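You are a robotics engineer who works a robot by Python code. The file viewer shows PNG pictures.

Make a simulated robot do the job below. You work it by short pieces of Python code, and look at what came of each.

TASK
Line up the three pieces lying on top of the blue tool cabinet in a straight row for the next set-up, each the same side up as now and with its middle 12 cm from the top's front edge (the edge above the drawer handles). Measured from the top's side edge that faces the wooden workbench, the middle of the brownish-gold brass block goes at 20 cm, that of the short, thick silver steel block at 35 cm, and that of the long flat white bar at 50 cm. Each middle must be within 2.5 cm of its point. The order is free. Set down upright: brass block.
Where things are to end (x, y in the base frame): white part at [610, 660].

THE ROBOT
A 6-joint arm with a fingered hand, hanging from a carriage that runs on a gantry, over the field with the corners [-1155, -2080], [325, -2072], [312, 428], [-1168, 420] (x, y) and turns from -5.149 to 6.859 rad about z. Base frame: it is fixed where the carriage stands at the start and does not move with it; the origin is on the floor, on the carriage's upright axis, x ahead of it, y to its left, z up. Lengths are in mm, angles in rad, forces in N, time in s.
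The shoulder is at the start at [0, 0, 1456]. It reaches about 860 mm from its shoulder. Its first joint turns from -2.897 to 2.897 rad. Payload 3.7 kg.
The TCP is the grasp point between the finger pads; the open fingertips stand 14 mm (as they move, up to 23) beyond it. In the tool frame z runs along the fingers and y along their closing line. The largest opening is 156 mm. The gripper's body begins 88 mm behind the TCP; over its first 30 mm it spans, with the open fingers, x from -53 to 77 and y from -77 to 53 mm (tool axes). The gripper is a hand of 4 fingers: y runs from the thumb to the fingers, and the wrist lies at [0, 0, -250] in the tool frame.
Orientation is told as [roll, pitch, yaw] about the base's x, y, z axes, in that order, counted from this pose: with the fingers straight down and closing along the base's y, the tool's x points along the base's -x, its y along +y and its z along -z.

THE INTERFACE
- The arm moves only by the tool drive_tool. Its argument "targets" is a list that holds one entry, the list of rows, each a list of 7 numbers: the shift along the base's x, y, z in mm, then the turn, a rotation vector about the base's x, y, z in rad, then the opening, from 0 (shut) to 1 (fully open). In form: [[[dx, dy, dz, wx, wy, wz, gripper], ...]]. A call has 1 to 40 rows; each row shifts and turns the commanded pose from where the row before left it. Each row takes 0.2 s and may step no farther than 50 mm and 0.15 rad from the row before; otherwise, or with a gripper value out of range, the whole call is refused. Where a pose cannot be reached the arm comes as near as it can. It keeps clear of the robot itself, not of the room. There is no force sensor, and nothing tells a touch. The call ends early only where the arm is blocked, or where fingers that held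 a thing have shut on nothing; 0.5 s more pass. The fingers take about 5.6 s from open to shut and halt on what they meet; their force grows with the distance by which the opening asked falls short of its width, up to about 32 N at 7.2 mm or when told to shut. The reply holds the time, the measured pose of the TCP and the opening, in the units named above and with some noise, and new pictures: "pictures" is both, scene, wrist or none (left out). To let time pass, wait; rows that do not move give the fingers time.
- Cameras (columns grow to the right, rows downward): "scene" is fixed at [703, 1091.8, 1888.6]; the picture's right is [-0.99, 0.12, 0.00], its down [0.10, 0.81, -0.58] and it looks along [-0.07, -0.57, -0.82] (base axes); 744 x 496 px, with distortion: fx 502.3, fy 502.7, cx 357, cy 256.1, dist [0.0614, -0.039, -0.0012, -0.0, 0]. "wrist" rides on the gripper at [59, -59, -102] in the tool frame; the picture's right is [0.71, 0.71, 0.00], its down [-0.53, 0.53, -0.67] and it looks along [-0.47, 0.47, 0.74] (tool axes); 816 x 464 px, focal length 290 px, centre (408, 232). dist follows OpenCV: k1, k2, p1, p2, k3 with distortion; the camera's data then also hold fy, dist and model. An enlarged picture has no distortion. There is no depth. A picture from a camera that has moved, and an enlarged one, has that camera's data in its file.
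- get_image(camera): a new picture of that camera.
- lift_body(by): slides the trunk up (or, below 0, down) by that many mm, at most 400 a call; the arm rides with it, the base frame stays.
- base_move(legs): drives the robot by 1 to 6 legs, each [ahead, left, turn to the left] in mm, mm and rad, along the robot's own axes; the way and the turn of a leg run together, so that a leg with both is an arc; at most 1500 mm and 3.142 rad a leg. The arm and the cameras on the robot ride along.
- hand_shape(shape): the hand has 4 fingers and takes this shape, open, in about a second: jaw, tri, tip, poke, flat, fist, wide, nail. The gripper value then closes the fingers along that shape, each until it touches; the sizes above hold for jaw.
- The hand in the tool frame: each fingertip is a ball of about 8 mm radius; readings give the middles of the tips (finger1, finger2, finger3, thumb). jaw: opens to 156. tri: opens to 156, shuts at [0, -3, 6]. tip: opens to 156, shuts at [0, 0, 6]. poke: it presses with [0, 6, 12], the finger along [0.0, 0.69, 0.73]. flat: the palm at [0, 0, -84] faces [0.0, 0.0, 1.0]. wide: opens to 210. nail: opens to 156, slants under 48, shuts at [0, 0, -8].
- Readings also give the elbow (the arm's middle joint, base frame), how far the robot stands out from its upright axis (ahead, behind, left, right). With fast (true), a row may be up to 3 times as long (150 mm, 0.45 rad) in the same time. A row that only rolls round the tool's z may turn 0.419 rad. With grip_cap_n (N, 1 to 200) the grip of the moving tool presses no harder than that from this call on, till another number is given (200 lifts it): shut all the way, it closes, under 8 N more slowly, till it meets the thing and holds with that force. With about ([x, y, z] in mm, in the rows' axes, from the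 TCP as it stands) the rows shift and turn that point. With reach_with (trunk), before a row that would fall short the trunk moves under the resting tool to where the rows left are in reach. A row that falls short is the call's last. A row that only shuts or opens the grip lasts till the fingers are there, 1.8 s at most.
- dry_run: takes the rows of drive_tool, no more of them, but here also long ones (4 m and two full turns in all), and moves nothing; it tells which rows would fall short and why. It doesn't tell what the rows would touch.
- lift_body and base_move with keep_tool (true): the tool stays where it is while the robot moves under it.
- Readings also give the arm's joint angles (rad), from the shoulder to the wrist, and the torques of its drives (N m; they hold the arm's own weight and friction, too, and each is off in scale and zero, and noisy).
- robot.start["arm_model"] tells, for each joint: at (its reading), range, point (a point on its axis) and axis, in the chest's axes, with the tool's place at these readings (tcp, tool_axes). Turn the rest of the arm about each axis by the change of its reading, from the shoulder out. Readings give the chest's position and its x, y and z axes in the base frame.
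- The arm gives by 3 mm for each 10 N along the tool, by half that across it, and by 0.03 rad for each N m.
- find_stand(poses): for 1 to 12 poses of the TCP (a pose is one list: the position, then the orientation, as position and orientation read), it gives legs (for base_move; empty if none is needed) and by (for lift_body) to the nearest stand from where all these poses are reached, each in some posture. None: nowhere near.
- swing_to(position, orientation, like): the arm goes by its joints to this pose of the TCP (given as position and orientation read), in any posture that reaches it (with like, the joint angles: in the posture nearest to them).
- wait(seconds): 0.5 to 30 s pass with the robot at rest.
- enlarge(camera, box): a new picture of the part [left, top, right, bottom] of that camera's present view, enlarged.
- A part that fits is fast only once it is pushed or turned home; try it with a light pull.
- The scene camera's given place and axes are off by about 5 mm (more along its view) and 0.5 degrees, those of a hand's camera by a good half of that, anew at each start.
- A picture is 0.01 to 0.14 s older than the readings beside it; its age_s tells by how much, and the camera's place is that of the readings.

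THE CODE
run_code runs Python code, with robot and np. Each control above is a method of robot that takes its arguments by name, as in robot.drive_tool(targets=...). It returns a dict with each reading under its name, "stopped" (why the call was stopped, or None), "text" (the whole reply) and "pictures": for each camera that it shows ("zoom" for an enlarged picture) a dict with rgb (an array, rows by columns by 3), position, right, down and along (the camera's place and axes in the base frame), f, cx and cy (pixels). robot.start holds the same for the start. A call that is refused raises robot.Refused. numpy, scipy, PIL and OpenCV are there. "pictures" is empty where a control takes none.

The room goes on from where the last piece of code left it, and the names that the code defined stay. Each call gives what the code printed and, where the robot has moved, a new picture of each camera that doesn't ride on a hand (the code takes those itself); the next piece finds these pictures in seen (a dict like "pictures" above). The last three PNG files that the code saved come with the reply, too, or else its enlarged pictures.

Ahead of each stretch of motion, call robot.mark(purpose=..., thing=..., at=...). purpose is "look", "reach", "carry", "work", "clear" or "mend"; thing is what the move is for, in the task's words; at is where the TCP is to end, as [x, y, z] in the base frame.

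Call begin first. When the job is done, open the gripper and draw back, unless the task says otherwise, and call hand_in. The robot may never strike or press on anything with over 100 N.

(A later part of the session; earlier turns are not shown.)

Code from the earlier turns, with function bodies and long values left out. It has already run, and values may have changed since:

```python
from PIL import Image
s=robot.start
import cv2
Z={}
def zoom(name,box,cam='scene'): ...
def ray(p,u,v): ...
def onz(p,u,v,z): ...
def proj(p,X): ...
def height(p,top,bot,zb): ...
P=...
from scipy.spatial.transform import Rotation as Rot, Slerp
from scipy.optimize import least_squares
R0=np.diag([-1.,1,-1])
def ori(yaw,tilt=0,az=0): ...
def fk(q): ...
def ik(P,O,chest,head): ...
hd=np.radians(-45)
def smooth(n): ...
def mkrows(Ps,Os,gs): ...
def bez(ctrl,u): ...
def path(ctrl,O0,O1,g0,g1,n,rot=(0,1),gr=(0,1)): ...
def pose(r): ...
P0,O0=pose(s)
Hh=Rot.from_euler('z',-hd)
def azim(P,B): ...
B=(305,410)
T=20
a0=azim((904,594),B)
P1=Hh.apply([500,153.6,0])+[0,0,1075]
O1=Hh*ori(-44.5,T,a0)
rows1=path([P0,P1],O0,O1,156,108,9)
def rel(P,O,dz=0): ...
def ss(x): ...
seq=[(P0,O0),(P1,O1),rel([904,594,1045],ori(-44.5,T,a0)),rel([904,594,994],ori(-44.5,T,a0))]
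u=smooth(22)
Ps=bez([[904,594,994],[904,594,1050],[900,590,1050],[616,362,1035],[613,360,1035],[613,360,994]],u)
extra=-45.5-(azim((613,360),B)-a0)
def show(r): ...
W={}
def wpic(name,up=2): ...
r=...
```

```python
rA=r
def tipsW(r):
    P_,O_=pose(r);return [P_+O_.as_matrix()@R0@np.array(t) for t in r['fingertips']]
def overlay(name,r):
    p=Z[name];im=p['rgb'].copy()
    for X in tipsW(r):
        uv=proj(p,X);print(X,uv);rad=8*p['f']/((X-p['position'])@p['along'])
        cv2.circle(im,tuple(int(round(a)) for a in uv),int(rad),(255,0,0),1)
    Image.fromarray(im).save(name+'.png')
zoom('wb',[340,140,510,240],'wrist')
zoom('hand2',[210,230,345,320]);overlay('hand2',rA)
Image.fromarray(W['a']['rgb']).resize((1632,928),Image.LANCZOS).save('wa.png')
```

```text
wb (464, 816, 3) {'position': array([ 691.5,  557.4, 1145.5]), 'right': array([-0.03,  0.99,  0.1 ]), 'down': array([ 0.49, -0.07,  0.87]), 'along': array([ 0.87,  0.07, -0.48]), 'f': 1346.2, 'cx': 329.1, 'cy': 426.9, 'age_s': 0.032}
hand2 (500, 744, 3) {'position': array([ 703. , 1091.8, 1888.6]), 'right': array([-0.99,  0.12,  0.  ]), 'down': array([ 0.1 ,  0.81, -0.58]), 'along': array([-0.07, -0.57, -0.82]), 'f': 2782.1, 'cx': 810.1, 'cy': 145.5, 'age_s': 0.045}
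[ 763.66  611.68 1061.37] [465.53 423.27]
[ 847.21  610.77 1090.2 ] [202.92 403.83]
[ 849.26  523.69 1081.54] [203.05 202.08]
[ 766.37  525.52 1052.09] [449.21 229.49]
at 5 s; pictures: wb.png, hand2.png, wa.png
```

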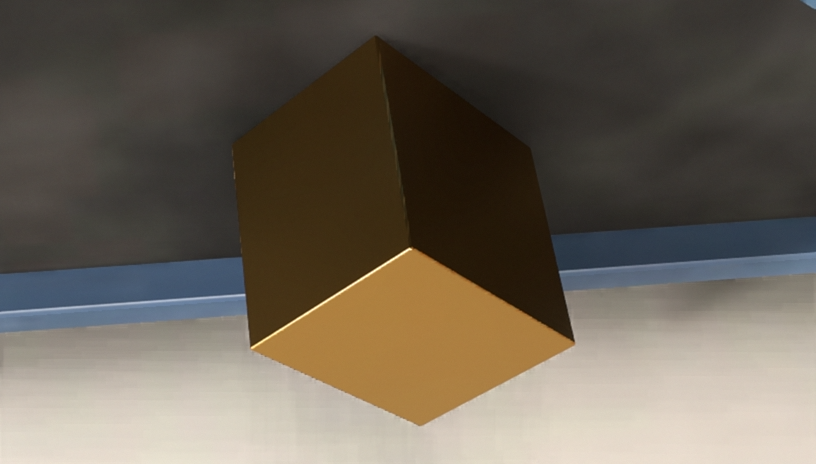

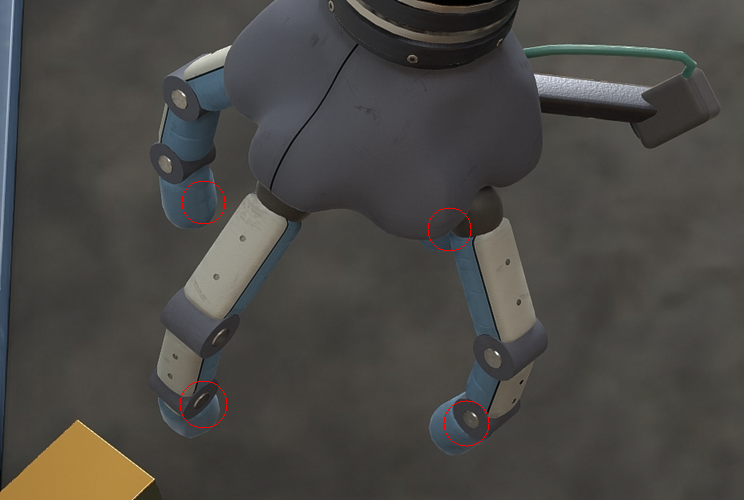

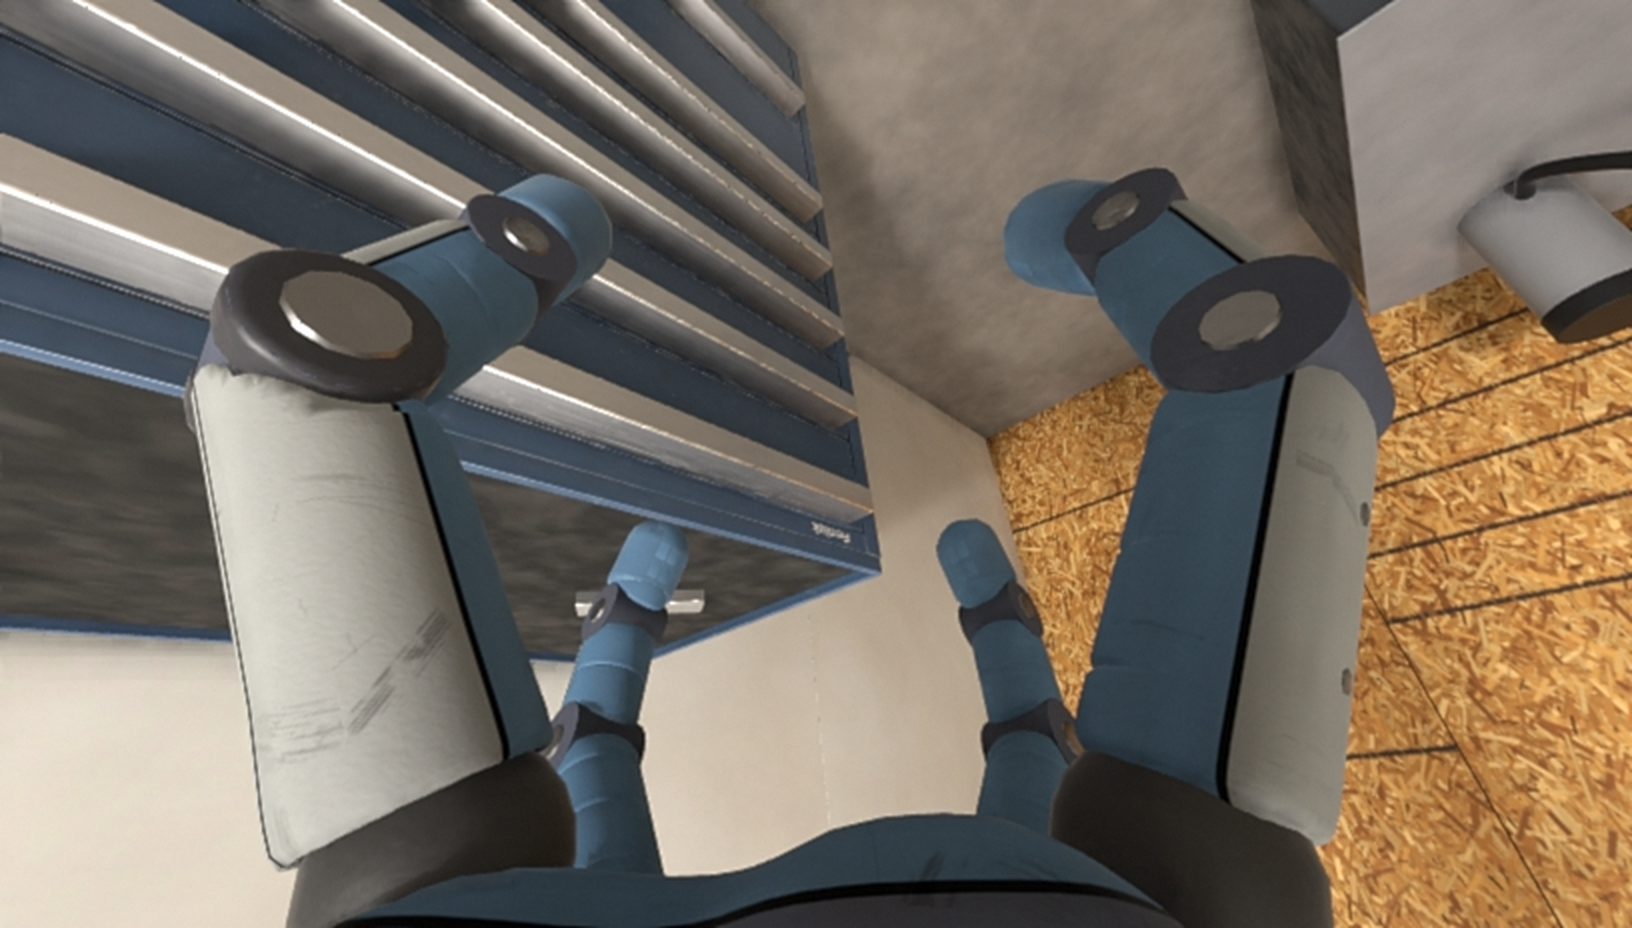

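```python
print('wall foot',onz(W['a'],852/2,355/2,0),onz(W['a'],988/2,438/2,0))
obs=[(Z['hand'],tipsW(s)[0],(595,229)),(Z['hand'],tipsW(s)[1],(450,434)),(Z['hand'],tipsW(s)[2],(147,271)),
     (Z['hand2'],tipsW(rA)[0],(457,427)),(Z['hand2'],tipsW(rA)[1],(190,409)),(Z['hand2'],tipsW(rA)[2],(189,203))]
def corr(p,w):
    q=dict(p);R=Rot.from_rotvec(w[0]*p['right']+w[1]*p['down'])
    for k in('right','down','along'):q[k]=R.apply(p[k])
    return q
f=least_squares(lambda w:np.concatenate([proj(corr(p,w),X)-uv for p,X,uv in obs]),[0,0]);wS=f.x;print(np.degrees(wS),f.fun)
def SC(p): return corr(p,wS)
def tri(*rays):
    A=np.zeros((3,3));b=np.zeros(3)
    for o,d in rays: M=np.eye(3)-np.outer(d,d);A+=M;b+=M@o
    X=np.linalg.solve(A,b);return X,[round(float(np.linalg.norm(np.cross(X-o,d))),1) for o,d in rays]
prs=[((363,91),(251,349)),((479,180),(411,248)),((327,331),(576,343)),((208,237),(421,426)),((518,279),(376,36)),((371,422),(530,147))]
XX=[]
for a,b in prs:
    X,e=tri(ray(SC(Z['brass']),*a),ray(Z['wb'],*b));print(X,e);XX.append(X)
print('brass top mid',np.mean(XX[:4],0))
print('cab corner',tri(ray(SC(Z['c2']),450,330),ray(W['a'],880/2,573/2)))
print('bar',tri(ray(SC(Z['bar']),539,349),ray(W['a'],704/2,602/2)),tri(ray(SC(Z['bar']),314,71),ray(W['a'],575/2,605/2)))
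for u_,v_ in((0,272),(816,217)): print('rim foot',onz(Z['wb'],u_,v_,XX[4][2]))
```

```text
wall foot [ 974.01 1545.37    0.  ] [ 953.76 2366.18    0.  ]
[0.04 0.21] [-1.48  2.98 -3.39 -0.97  2.39  1.57 -1.99 -1.8   2.04 -3.17  3.2   0.91]
[ 903.09  562.57 1009.86] [0.7, 0.7]
[ 875.19  590.28 1009.68] [0.6, 0.6]
[ 909.68  625.56 1009.3 ] [0.7, 0.7]
[ 938.1   597.68 1009.53] [0.7, 0.7]
[875.38 590.36 959.66] [1.0, 1.0]
[909.97 625.08 959.59] [0.7, 0.7]
brass top mid [ 906.51  594.02 1009.59]
cab corner (array([493.36, 834.52, 967.75]), [2.0, 2.0])
bar (array([637.27, 727.52, 973.03]), [0.8, 0.8]) (array([697.55, 624.34, 973.53]), [1.4, 1.4])
rim foot [943.   507.64 959.66]
rim foot [941.62 698.41 959.66]
at 5 s; pictures: none, as the robot has not moved
```

```python
zm=959.6
B=(302.5,412.5);a0=azim((906.5,594),B)
Ob=ori(-44.5,T,a0);Pb=np.array([906.5,594,989])-6*(Ob.as_matrix()@R0)[:,2]
Pc,Oc=pose(rA)
rows=path([Pc,Pb+[0,0,75],Pb+[0,0,70],Pb+[0,0,55],Pb],Oc,Ob,108,74,12,rot=(0,.5),gr=(0,.5))
def clear(Pc,Oc,rows,c,yaw,half):
    P_=Pc.copy();O_=Oc;out=[]
    for rw in rows:
        P_=P_+rw[:3];O_=Rot.from_rotvec(rw[3:6])*O_;rr=rw[6]*78+8
        d=[]
        for t in([rr,0,6],[0,rr,6],[-rr,0,6],[0,-rr,6]):
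            X=Rot.from_euler('z',-yaw,degrees=True).apply(P_+O_.as_matrix()@R0@np.array(t)-c)
            d.append(np.linalg.norm(np.maximum(np.abs(X)-half,0))-8)
        out.append(min(d))
    return np.array(out)
cl=clear(Pc,Oc,rows,np.array([906.5,594,984.6]),45.5,np.array([25,20,25]));print(cl)
t=robot.dry_run(targets=[rows])['text'];print(t)
if cl.min()>7 and 'every row' in t:
    robot.mark(purpose='reach',thing='brass block',at=Pb.round().tolist())
    r=robot.drive_tool(targets=[rows],pictures='none');show(r);print(Pb,Ob.as_euler('xyz'))
    wpic('w2');zoom('hand3',[170,265,305,355]);Z['hand3']=SC(Z['hand3']);overlay('hand3',r)
```

```text
rows 12 max step 21.3 0.002
[77.78 74.77 70.91 64.71 57.24 44.57 26.02 11.55  9.94  9.92  9.91  9.91]
every row is in reach
fingertips at the last pose, as now bent (base frame): [[862.0, 638.0, 978.0], [945.0, 637.0, 1007.0], [947.0, 550.0, 998.0], [865.0, 551.0, 969.0]]
stopped None
time_s 8.7
position [904.9, 593.2, 992.4]
orientation [0.311, -0.167, -0.799]
gripper_width 73.7
fingertips [[45.8, -0.4, 5.7], [0.3, 45.3, 6.4], [-45.1, 0.6, 5.6], [-0.4, -44.4, 6.1]]
joint angles [-1.073, 0.833, 0.0, 0.775, -0.005, -1.257, -0.499]
joint torques [0.59, 17.3, 0.95, 5.68, -0.1, 0.46, -0.04]
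robot x, y, heading [303.4, 412.5, -0.786]
chest position [302.0, 411.8, 1457.3]
[904.53 593.41 994.64] [ 0.31 -0.17 -0.8 ]
hand3 (500, 744, 3) {'position': array([ 703. , 1091.8, 1888.6]), 'right': array([-0.99,  0.12,  0.  ]), 'down': array([ 0.1 ,  0.81, -0.58]), 'along': array([-0.07, -0.57, -0.82]), 'f': 2793.9, 'cx': 1032.3, 'cy': -49.1, 'age_s': 0.049}
[875.02 625.86 979.32] [388.1 412.9]
[ 936.1   625.78 1000.01] [200.55 405.47]
[938.15 562.31 994.82] [206.98 254.72]
[878.47 562.43 973.34] [383.67 266.47]
at 9 s; pictures: scene, w2.png, hand3.png
```

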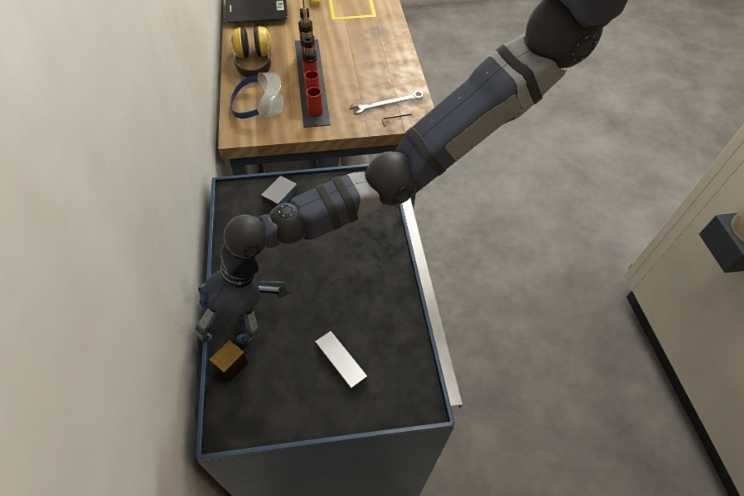

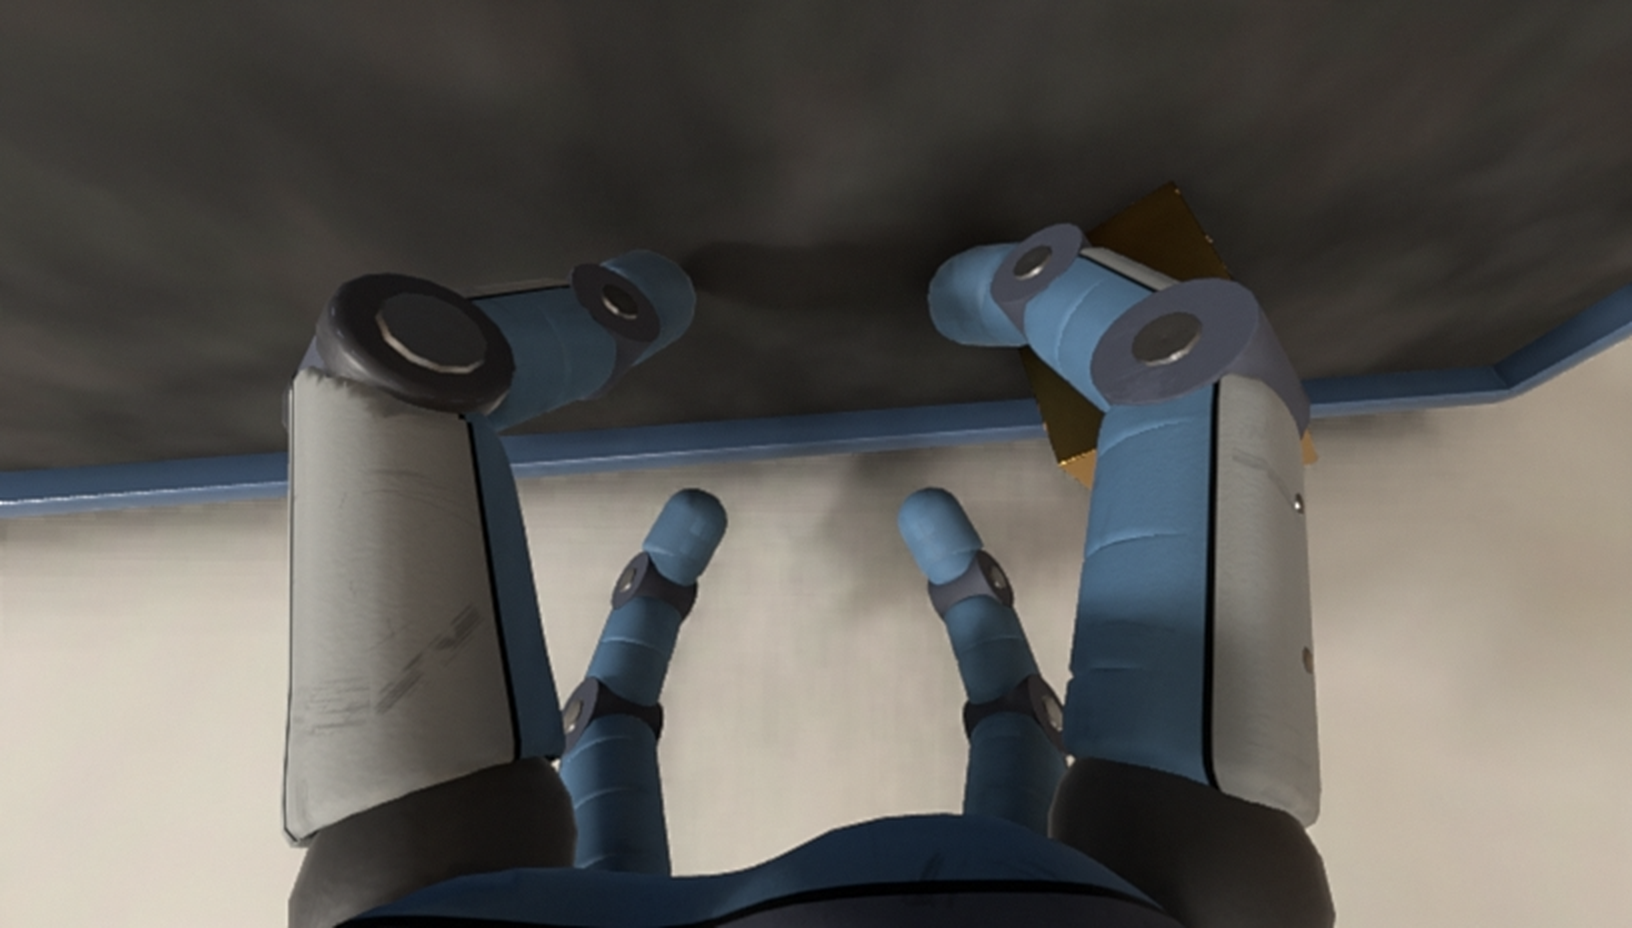

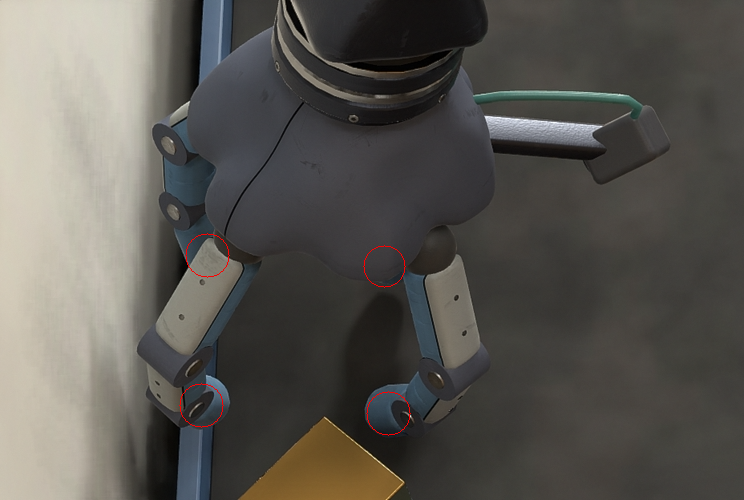

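```python
rB=r
print(rB['text'])
zoom('brass2',[185,328,275,388]);zoom('bar2',[280,320,400,400]);zoom('wb2',[480,70,700,260],'wrist')
```

```text
time_s: 8.7
position: [904.9, 593.2, 992.4]
orientation: [0.311, -0.167, -0.799]
gripper_width: 73.7
shape: jaw
fingertips: [[45.8, -0.4, 5.7], [0.3, 45.3, 6.4], [-45.1, 0.6, 5.6], [-0.4, -44.4, 6.1]]
joint angles: [-1.073, 0.833, 0.0, 0.775, -0.005, -1.257, -0.499]
joint torques: [0.59, 17.3, 0.95, 5.68, -0.1, 0.46, -0.04]
elbow: [565.9, 491.5, 1255.3]
joints allow a turn about the tool's z of: [3.491, -2.443]
trunk travel left (down, up): [-523.0, 156.0]
robot x, y, heading: [303.4, 412.5, -0.786]
stands out: [370.0, 94.0, 615.0, 94.0]
chest position: [302.0, 411.8, 1457.3]
chest axes: [[0.7102, -0.704, 0.0], [0.704, 0.7102, 0.0], [0.0, 0.0, 1.0]]
brass2 (500, 744, 3) {'position': array([ 703. , 1091.8, 1888.6]), 'right': array([-0.99,  0.12,  0.  ]), 'down': array([ 0.1 ,  0.81, -0.58]), 'along': array([-0.07, -0.57, -0.82]), 'f': 4189.7, 'cx': 1424.3, 'cy': -595.1, 'age_s': 0.049}
bar2 (500, 744, 3) {'position': array([ 703. , 1091.8, 1888.6]), 'right': array([-0.99,  0.12,  0.  ]), 'down': array([ 0.1 ,  0.81, -0.58]), 'along': array([-0.07, -0.57, -0.82]), 'f': 3120.7, 'cx': 477.2, 'cy': -392.9, 'age_s': 0.049}
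wb2 (464, 816, 3) {'position': array([ 791.5,  581.8, 1061.4]), 'right': array([-0.03,  0.99,  0.1 ]), 'down': array([ 0.48, -0.07,  0.87]), 'along': array([ 0.87,  0.07, -0.48]), 'f': 708.5, 'cx': -36.5, 'cy': 395.6, 'age_s': 0.036}
at 9 s; pictures: brass2.png, bar2.png, wb2.png
```

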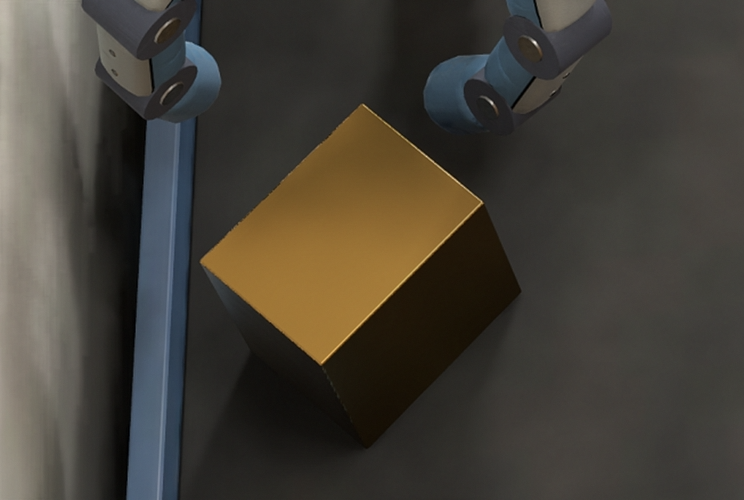

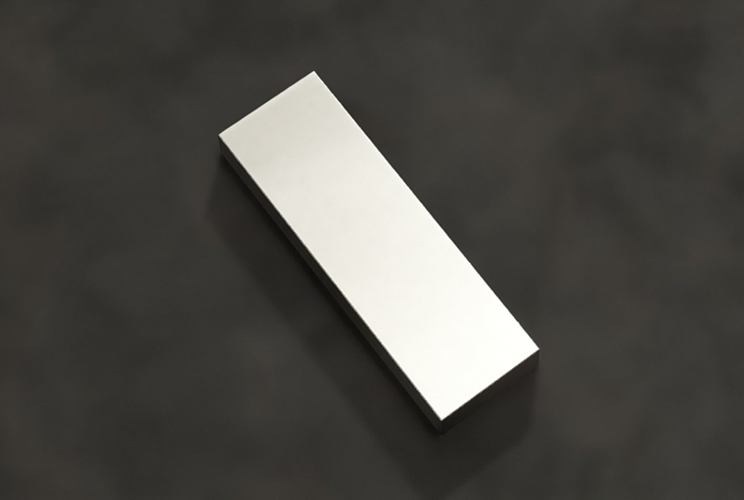

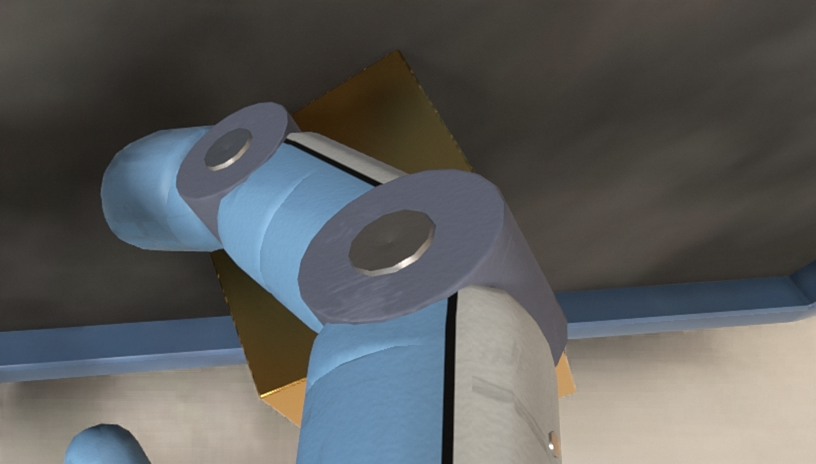

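```python
def quad(p,uvs,z):
    C=np.array([onz(p,*uv,z) for uv in uvs]);print(C,'mid',C.mean(0))
    for i in range(4):
        e=C[(i+1)%4]-C[i]; print('  ',np.linalg.norm(e).round(1),np.degrees(np.arctan2(e[1],e[0])).round(1))
    return C
p=SC(Z['brass2'])
print(height(p,(483,202),(522,292),zm),height(p,(322,365),(367,449),zm))
Cb=quad(p,[(362,103),(483,202),(322,365),(200,262)],1009.6)
print(tri(ray(p,522,292),ray(Z['wb2'],398,50)),tri(ray(p,362,103),ray(Z['wb2'],260,398)))
cb=Cb.mean(0);a1=azim(cb,B);print(a1,np.linalg.norm(cb[:2]-B))
for T_ in (20,22):
  for z in(995,1020,1045):
    O_=ori(-43.5,T_,a1);print(T_,z,*ik(np.r_[cb[:2],z-6]-6*(O_.as_matrix()@R0)[:,2],O_,np.array([*B,1456]),-0.783))
```

```text
(np.float64(50.39459414230316), np.float64(0.13263210199325395)) (np.float64(49.451757944827364), np.float64(0.08626319034882707))
[[ 891.19  640.08 1009.6 ]
 [ 863.41  668.17 1009.6 ]
 [ 898.4   703.15 1009.6 ]
 [ 926.28  675.25 1009.6 ]] mid [ 894.82  671.66 1009.6 ]
   39.5 134.7
   49.5 45.0
   39.4 -45.0
   49.7 -134.9
(array([864.32, 667.91, 960.22]), [1.3, 1.3]) (array([ 891.75,  639.48, 1010.09]), [1.0, 1.0])
23.631064125479515 646.5326891731193
20 995 [-1.2   0.94  0.    0.55 -0.   -1.14 -0.4 ] 0.9805643986171918
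20 1020 [-1.2   0.92  0.    0.69 -0.   -1.26 -0.4 ] 0.07726750533280323
20 1045 [-1.2   0.92  0.    0.79 -0.   -1.36 -0.4 ] 0.014119805452191232
22 995 [-1.2   0.89  0.    0.65 -0.   -1.16 -0.4 ] 0.11850982992794083
22 1020 [-1.2   0.87  0.    0.78 -0.   -1.27 -0.4 ] 0.010058486939801957
22 1045 [-1.2   0.87  0.    0.87 -0.   -1.36 -0.4 ] 0.008489812934427155
at 9 s; pictures: none, as the robot has not moved
```

```python
T=21;Ob=ori(-44.0,T,a1);Pb=np.r_[cb[:2],988.5]-6*(Ob.as_matrix()@R0)[:,2]
M=Ob.as_matrix()@R0;print(np.degrees(np.arctan2(M[1,:2],M[0,:2])))
Pc,Oc=pose(rB)
rows=path([Pc,Pc+[0,0,62],Pc+[0,0,66],Pb+[0,0,66],Pb+[0,0,62],Pb],Oc,Ob,74,74,12,rot=(.2,.8))
cl=clear(Pc,Oc,rows,np.r_[cb[:2],984.6],45,np.array([25,20,25]));print(cl)
t=robot.dry_run(targets=[rows])['text'];print(t)
if cl.min()>6 and 'every row' in t:
    robot.mark(purpose='mend',thing='brass block',at=Pb.round().tolist())
    r=robot.drive_tool(targets=[rows],pictures='none');show(r);print(Pb,Ob.as_euler('xyz'))
    wpic('w3',1);zoom('hand4',[170,295,305,385]);Z['hand4']=SC(Z['hand4']);overlay('hand4',r)
```

```text
[134.65  47.42]
rows 12 max step 21.7 0.01
[12.92 12.9  12.58 13.86 20.65 23.84 22.04 12.84  9.77  9.45  9.42  9.42]
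every row is in reach
fingertips at the last pose, as now bent (base frame): [[861.0, 703.0, 984.0], [922.0, 703.0, 1005.0], [924.0, 640.0, 996.0], [864.0, 640.0, 975.0]]
stopped None
time_s 11.4
position [890.2, 671.4, 997.0]
orientation [0.341, -0.136, -0.794]
gripper_width 73.7
fingertips [[45.8, -0.4, 5.7], [0.3, 45.3, 6.4], [-45.1, 0.6, 5.6], [-0.4, -44.4, 6.1]]
joint angles [-1.197, 0.904, 0.0, 0.635, 0.003, -1.175, -0.387]
joint torques [0.32, 16.85, 1.31, 5.61, -0.07, 0.56, -0.02]
robot x, y, heading [303.4, 412.5, -0.786]
chest position [301.9, 411.8, 1457.3]
[892.85 670.8  994.1 ] [ 0.34 -0.14 -0.79]
hand4 (500, 744, 3) {'position': array([ 703. , 1091.8, 1888.6]), 'right': array([-0.99,  0.12,  0.  ]), 'down': array([ 0.1 ,  0.81, -0.58]), 'along': array([-0.07, -0.57, -0.82]), 'f': 2793.9, 'cx': 1031.9, 'cy': -214.5, 'age_s': 0.023}
[860.   704.3  985.34] [426.46 444.08]
[ 921.1   703.92 1005.99] [229.95 439.95]
[923.74 640.75 998.08] [235.46 277.66]
[864.05 641.22 976.65] [419.83 286.68]
at 11 s; pictures: scene, w3.png, hand4.png
```

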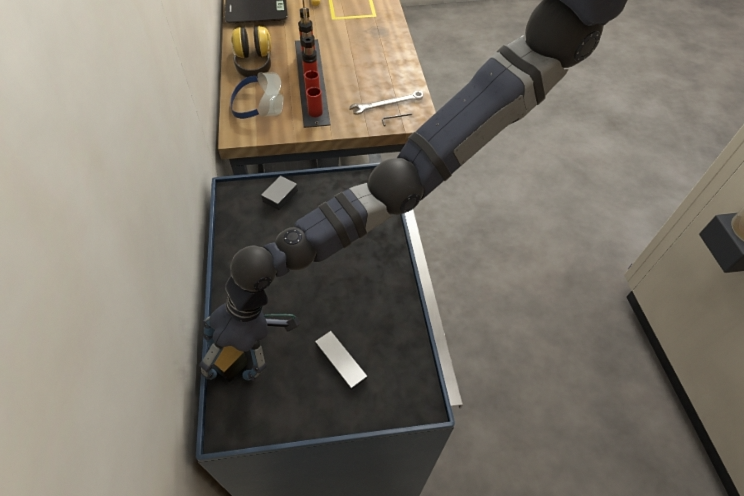

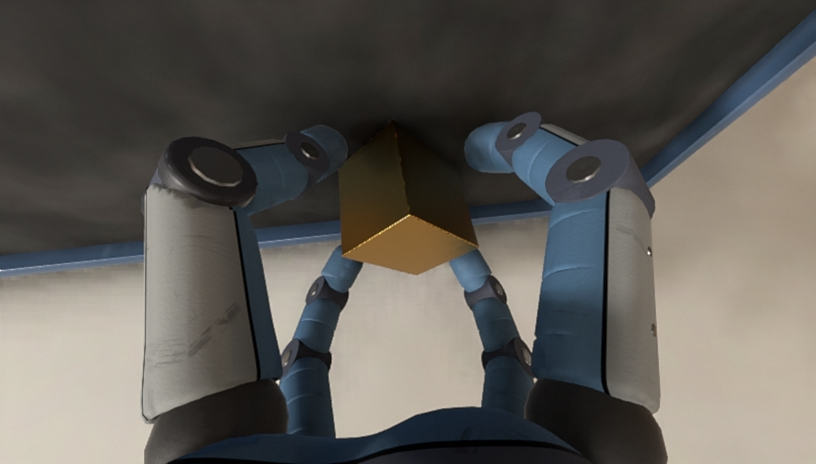

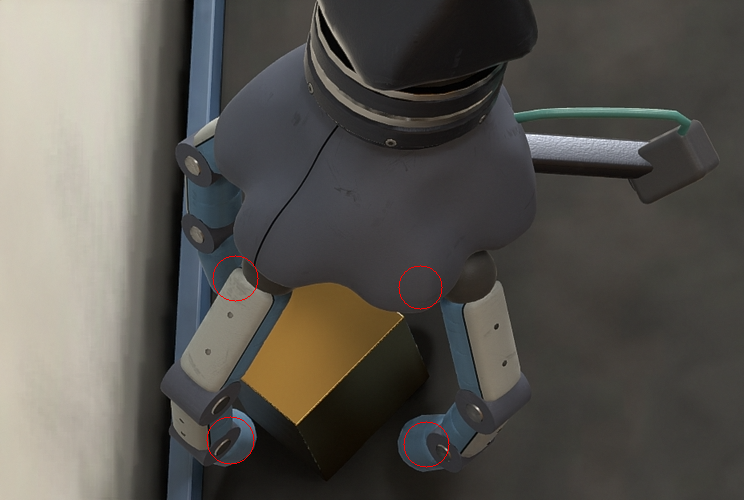

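```python
robot.mark(purpose='reach',thing='brass block',at=Pb.round().tolist())
r=robot.drive_tool(targets=[[[2,0,-3,0,0,0,0.43],[0,0,0,0,0,0,0]]],pictures='none');show(r);rG=r
wpic('w4',1);zoom('hand4',[170,295,305,385]);Z['hand4']=SC(Z['hand4']);overlay('hand4',r)
```

```text
stopped None
time_s 14.1
position [891.5, 670.9, 992.4]
orientation [0.336, -0.133, -0.795]
gripper_width 43.9
fingertips [[25.1, 1.1, 6.2], [0.5, 32.1, 5.6], [-25.1, 0.4, 5.6], [0.1, -28.9, 4.5]]
joint angles [-1.196, 0.93, 0.0, 0.565, 0.002, -1.136, -0.386]
joint torques [-0.16, 20.12, 1.39, 6.98, -0.06, 1.18, -0.1]
robot x, y, heading [303.4, 412.5, -0.786]
chest position [301.9, 411.7, 1457.4]
hand4 (500, 744, 3) {'position': array([ 703. , 1091.8, 1888.6]), 'right': array([-0.99,  0.12,  0.  ]), 'down': array([ 0.1 ,  0.81, -0.58]), 'along': array([-0.07, -0.57, -0.82]), 'f': 2793.9, 'cx': 1031.9, 'cy': -214.5, 'age_s': 0.031}
[876.79 690.3  983.63] [378.01 412.91]
[913.61 694.27 997.58] [259.53 419.99]
[910.99 654.21 990.62] [276.03 318.35]
[874.29 651.6  978.73] [389.27 314.26]
at 14 s; pictures: scene, w4.png, hand4.png
```

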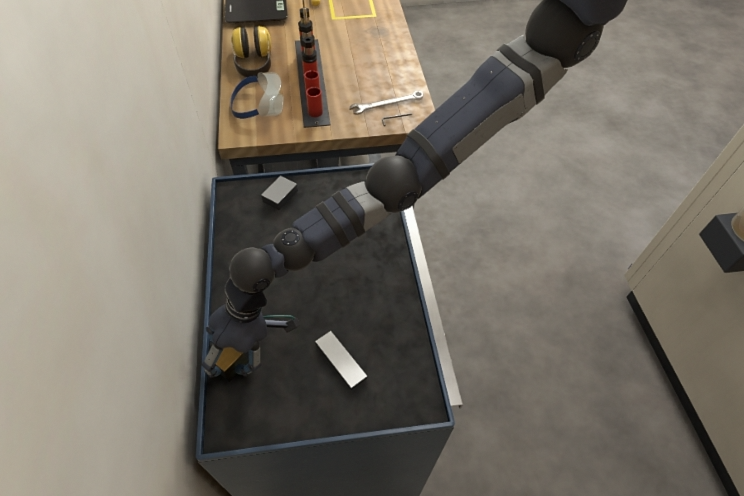

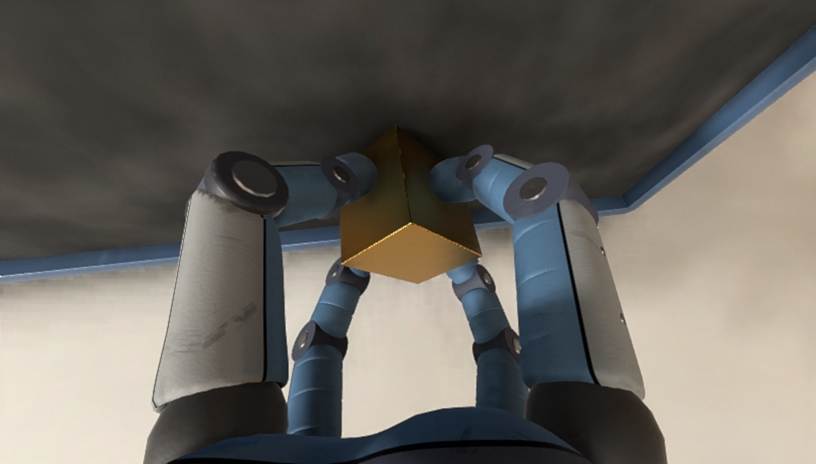

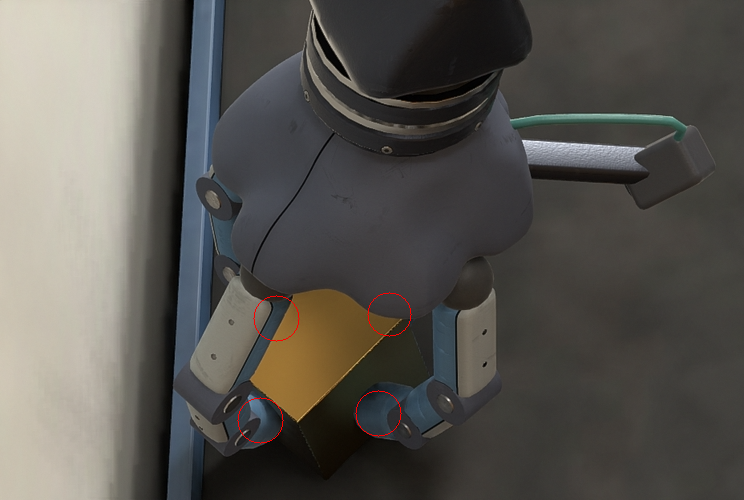

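```python
inn=[onz(SC(Z[k]),*uv,971.5)[:2] for k,uv in (('c1',(248,155)),('c2',(416,305)),('c3',(212,246)),('c4',(287,245)))]
print(np.array(inn))
fa,fb=onz(SC(Z['c1']),317,342,968)[:2],onz(SC(Z['c2']),420,175,968)[:2]
sa,sb=onz(SC(Z['c1']),180,146,970)[:2],onz(SC(Z['c4']),440,212,970)[:2]
print(fa,fb,sa,sb)
ey=(fb-fa)/np.linalg.norm(fb-fa);ex=np.array([ey[1],-ey[0]])
cor=fa+ey*(((sa+sb)/2-fa)@ey)
TG={k:cor+120*ex+d*ey for k,d in(('brass',200),('steel',350),('bar',500))};print(cor,ey,TG)
Pc,Oc=pose(rG)
off=np.r_[cb[:2]-Pc[:2],0];dT=-44.6
Pt=np.r_[TG['brass'],Pc[2]]-Rot.from_euler('z',dT,degrees=True).apply(off)
n=20;u=smooth(n)
Ps=bez([Pc,Pc+[0,0,55],Pc+[-4,-3,55],Pt+[3,3,45],Pt+[0,0,40],Pt+[0,0,16]],u)
ac=azim(Pc,B);extra=dT-(azim(Pt,B)-ac)
Os=[Rot.from_euler('z',azim(p_,B)-ac+extra*ss((ui-0.4)/0.58),degrees=True)*Oc for ui,p_ in zip(u,Ps)]
rows=mkrows(Ps,Os,[0]*(n+1))
t=robot.dry_run(targets=[rows])['text'];print(t)
if 'every row' in t and np.linalg.norm(TG['bar']-[610,660])<8:
    robot.mark(purpose='carry',thing='brass block',at=Pt.round().tolist())
    r=robot.drive_tool(targets=[rows],pictures='none');show(r);print(Ps[-1],Os[-1].as_euler('xyz'))
    wpic('w5',1)
    a=W['w4']['rgb'][100:310,300:520];b=W['w5']['rgb'][100:310,300:520]
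    Image.fromarray(np.hstack([a,b])).resize((1320,630),Image.LANCZOS).save('cmp.png')
```

```text
[[502.52 168.58]
 [498.71 830.52]
 [941.25 832.87]
 [944.76 173.21]]
[493.7  245.78] [490.5  801.35] [522.6  160.68] [899.82 163.3 ]
[494.19 160.74] [-0.01  1.  ] {'brass': array([613.03, 361.42]), 'steel': array([612.17, 511.42]), 'bar': array([611.31, 661.42])}
rows 20 max step 35.3 0.092
every row is in reach
fingertips at the last pose, as now bent (base frame): [[614.0, 387.0, 1000.0], [645.0, 364.0, 1014.0], [613.0, 337.0, 1007.0], [586.0, 361.0, 995.0]]
stopped None
time_s 18.3
position [612.3, 363.1, 1010.4]
orientation [0.338, -0.132, -1.569]
gripper_width 43.9
fingertips [[25.0, 0.1, 5.6], [-0.6, 31.7, 6.2], [-25.1, 0.4, 5.6], [0.1, -28.9, 4.5]]
joint angles [-0.625, -0.119, 0.0, 2.33, -0.25, -1.866, 0.045]
joint torques [0.35, 6.05, 1.07, 7.84, -0.04, 1.18, -0.06]
robot x, y, heading [303.4, 412.5, -0.786]
chest position [301.8, 411.8, 1457.3]
[ 610.14  363.21 1008.4 ] [ 0.34 -0.13 -1.57]
at 18 s; pictures: scene, w5.png, cmp.png
```

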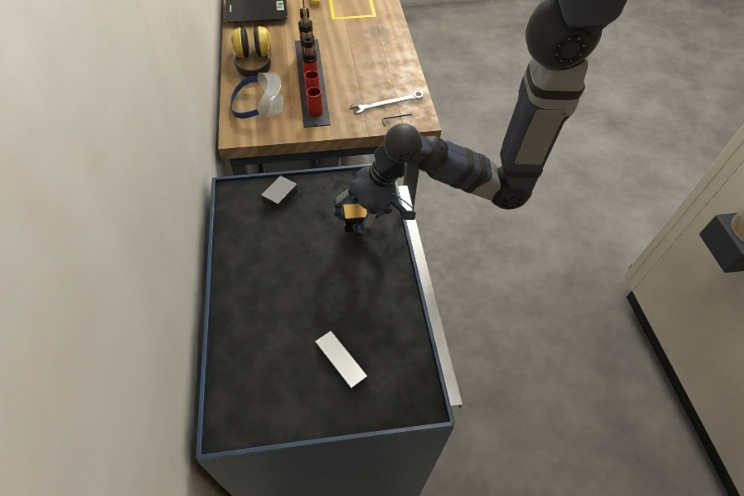

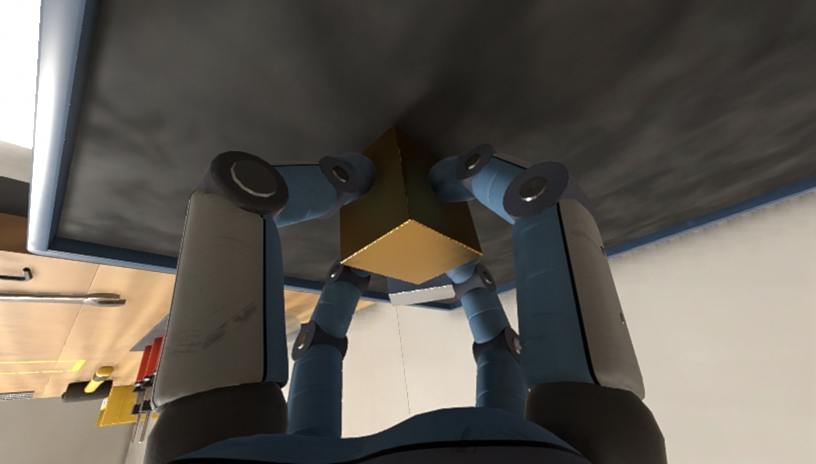

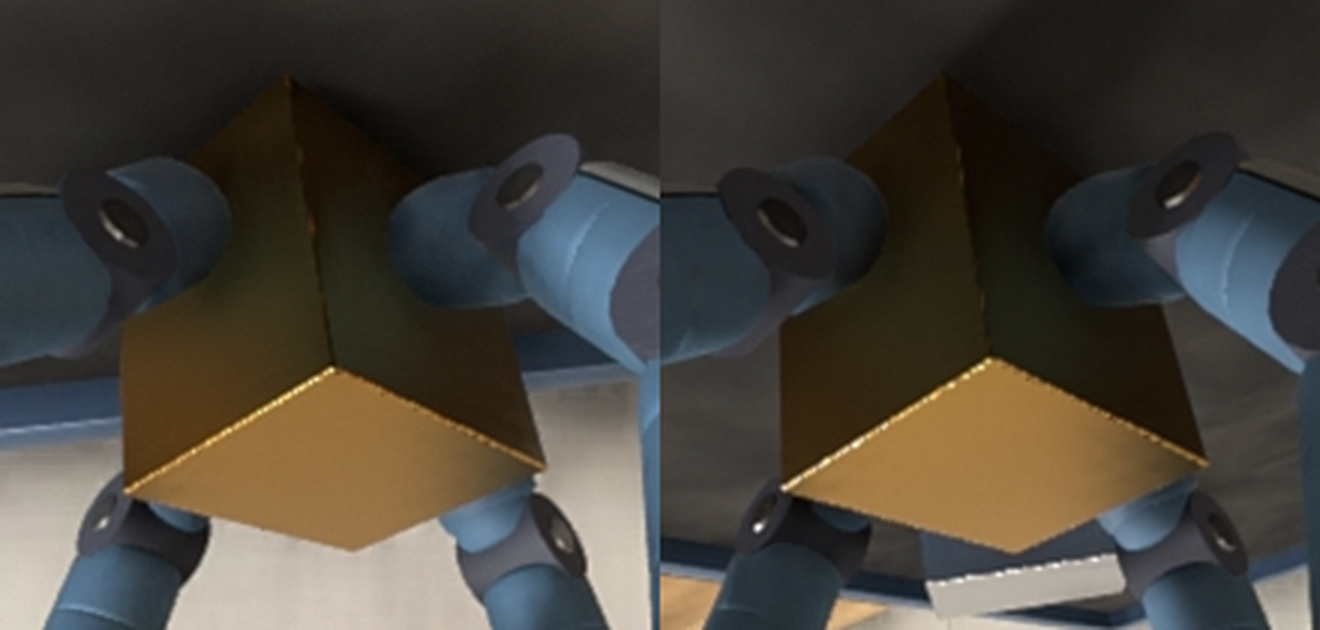

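```python
r=robot.drive_tool(targets=[[[-1,0,-7,0,0,0,0],[-1,0,-6,0,0,0,0],[0,0,-3.5,0,0,0,0],[0,0,-1.5,0,0,0,0]]],pictures='none');show(r)
if not r['stopped']:
    Pc,Oc=pose(r)
    robot.mark(purpose='clear',thing='brass block',at=(Pc+[0,0,72]).round().tolist())
    r=robot.drive_tool(targets=[[[0,0,0,0,0,0,0.47]]],pictures='none');show(r)
    if r['gripper_width']>66:
        r=robot.lift_body(by=72);show(r)
wpic('w6',1);zoom('brass3',[310,175,400,245]);zoom('steel2',[235,160,325,220])
```

```text
stopped None
time_s 19.2
position [610.4, 362.4, 993.2]
orientation [0.338, -0.132, -1.569]
gripper_width 43.9
fingertips [[25.0, 0.1, 5.6], [-0.6, 31.7, 6.2], [-25.1, 0.4, 5.6], [0.1, -28.9, 4.5]]
joint angles [-0.607, -0.15, 0.0, 2.29, -0.3, -1.792, 0.082]
joint torques [0.02, 4.81, 1.08, 6.44, 0.23, 1.17, -0.16]
robot x, y, heading [303.4, 412.5, -0.786]
chest position [301.8, 411.8, 1457.4]
stopped None
time_s 21.2
position [610.2, 362.5, 991.2]
orientation [0.34, -0.133, -1.57]
gripper_width 74.8
fingertips [[43.6, 0.0, 6.2], [0.2, 44.5, 6.3], [-43.8, 0.1, 5.7], [0.2, -44.7, 5.8]]
joint angles [-0.604, -0.154, 0.0, 2.29, -0.305, -1.785, 0.087]
joint torques [0.84, 2.65, 1.39, 5.42, -0.01, 0.6, -0.02]
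robot x, y, heading [303.4, 412.5, -0.786]
chest position [301.9, 411.8, 1457.3]
stopped None
time_s 22.7
position [610.3, 361.7, 1061.4]
orientation [0.339, -0.135, -1.57]
gripper_width 74.8
fingertips [[43.6, 0.0, 6.2], [0.2, 44.5, 6.3], [-43.8, 0.1, 5.7], [0.2, -44.7, 5.8]]
joint angles [-0.6, -0.155, 0.0, 2.285, -0.311, -1.78, 0.087]
joint torques [0.03, 3.56, 0.85, 5.52, 0.14, 0.41, -0.13]
robot x, y, heading [303.4, 412.5, -0.786]
chest position [304.2, 411.1, 1528.0]
brass3 (500, 744, 3) {'position': array([ 703. , 1091.8, 1888.6]), 'right': array([-0.99,  0.12,  0.  ]), 'down': array([ 0.1 ,  0.81, -0.58]), 'along': array([-0.07, -0.57, -0.82]), 'f': 3600.8, 'cx': 386.0, 'cy': 579.5, 'age_s': 0.023}
steel2 (500, 744, 3) {'position': array([ 703. , 1091.8, 1888.6]), 'right': array([-0.99,  0.12,  0.  ]), 'down': array([ 0.1 ,  0.81, -0.58]), 'along': array([-0.07, -0.57, -0.82]), 'f': 4170.5, 'cx': 1009.1, 'cy': 796.5, 'age_s': 0.023}
at 23 s; pictures: scene, w6.png, brass3.png, steel2.png
```

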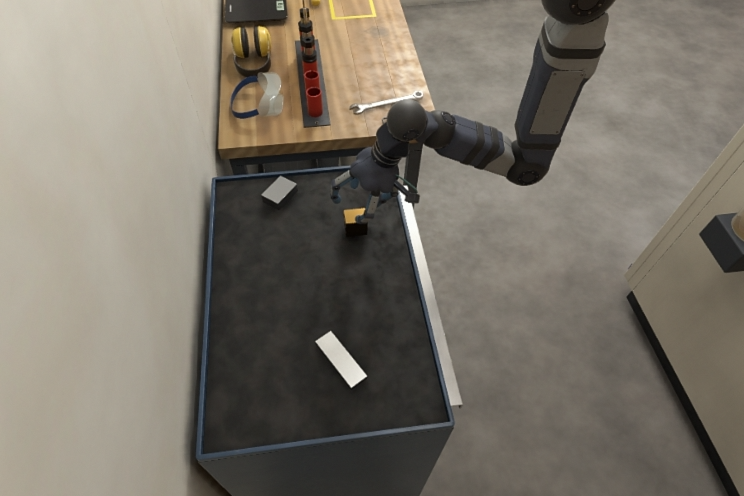

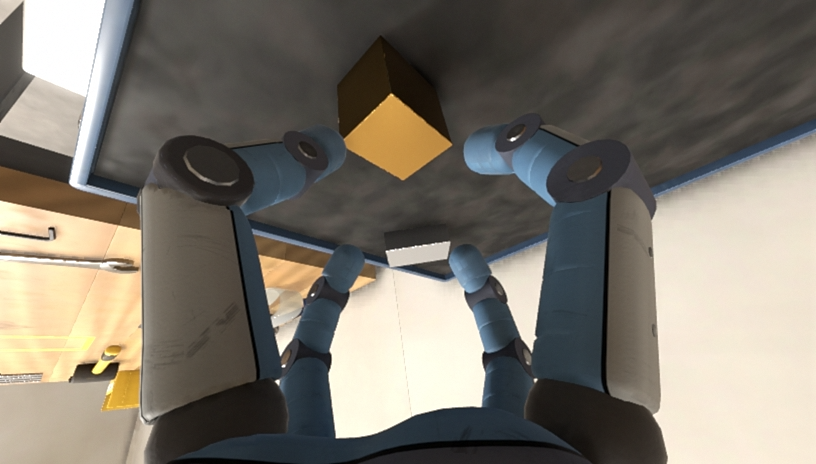

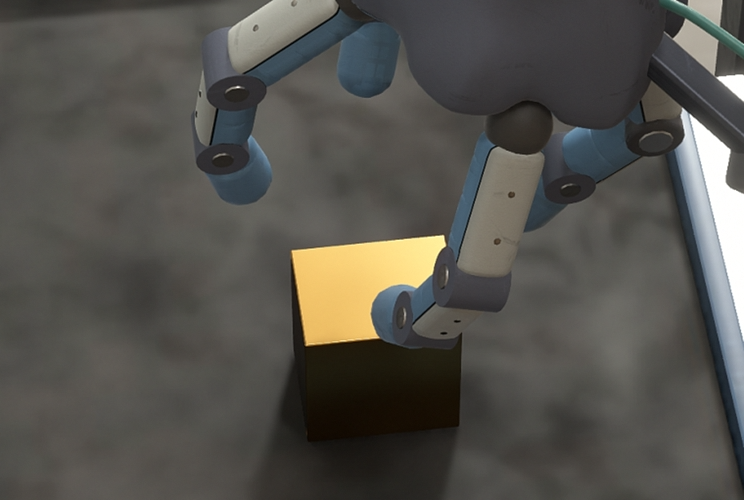

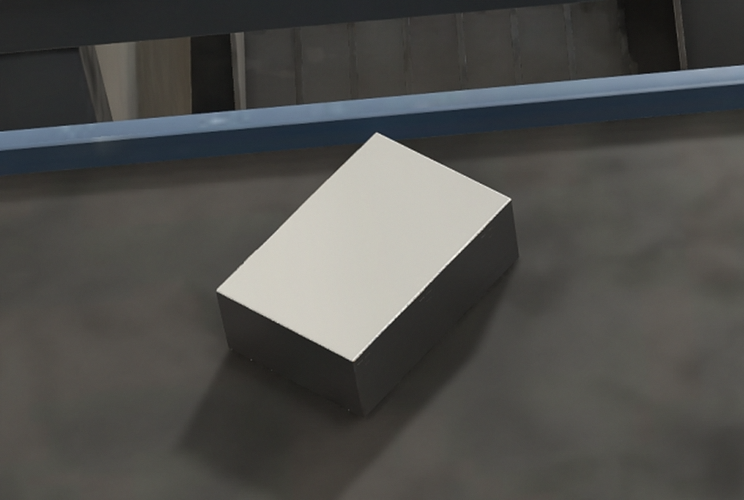

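```python
rC=r
quad(SC(Z['brass3']),[(291,251),(443,236),(462,332),(305,347)],1009.6)
Cs=quad(SC(Z['steel2']),P['steel'][0],zm+25)
zoom('ws',[365,215,475,280],'wrist');zoom('wb3',[270,25,520,190],'wrist')
```

```text
[[ 639.66  342.46 1009.6 ]
 [ 590.57  341.95 1009.6 ]
 [ 589.79  382.01 1009.6 ]
 [ 639.47  382.19 1009.6 ]] mid [ 614.87  362.15 1009.6 ]
   49.1 -179.4
   40.1 91.1
   49.7 0.2
   39.7 -89.7
[[781.22 191.9  984.6 ]
 [742.55 224.04 984.6 ]
 [790.55 282.14 984.6 ]
 [829.78 250.38 984.6 ]] mid [786.02 237.12 984.6 ]
   50.3 140.3
   75.4 50.4
   50.5 -39.0
   76.0 -129.7
ws (464, 816, 3) {'position': array([ 519.6,  427.5, 1129.2]), 'right': array([0.67, 0.73, 0.14]), 'down': array([ 0.27, -0.41,  0.87]), 'along': array([ 0.69, -0.54, -0.48]), 'f': 2071.1, 'cx': 322.3, 'cy': 121.4, 'age_s': 0.044}
wb3 (464, 816, 3) {'position': array([ 519.6,  427.5, 1129.2]), 'right': array([0.67, 0.73, 0.14]), 'down': array([ 0.27, -0.41,  0.87]), 'along': array([ 0.69, -0.54, -0.48]), 'f': 815.9, 'cx': 444.6, 'cy': 582.1, 'age_s': 0.044}
at 23 s; pictures: ws.png, wb3.png
```

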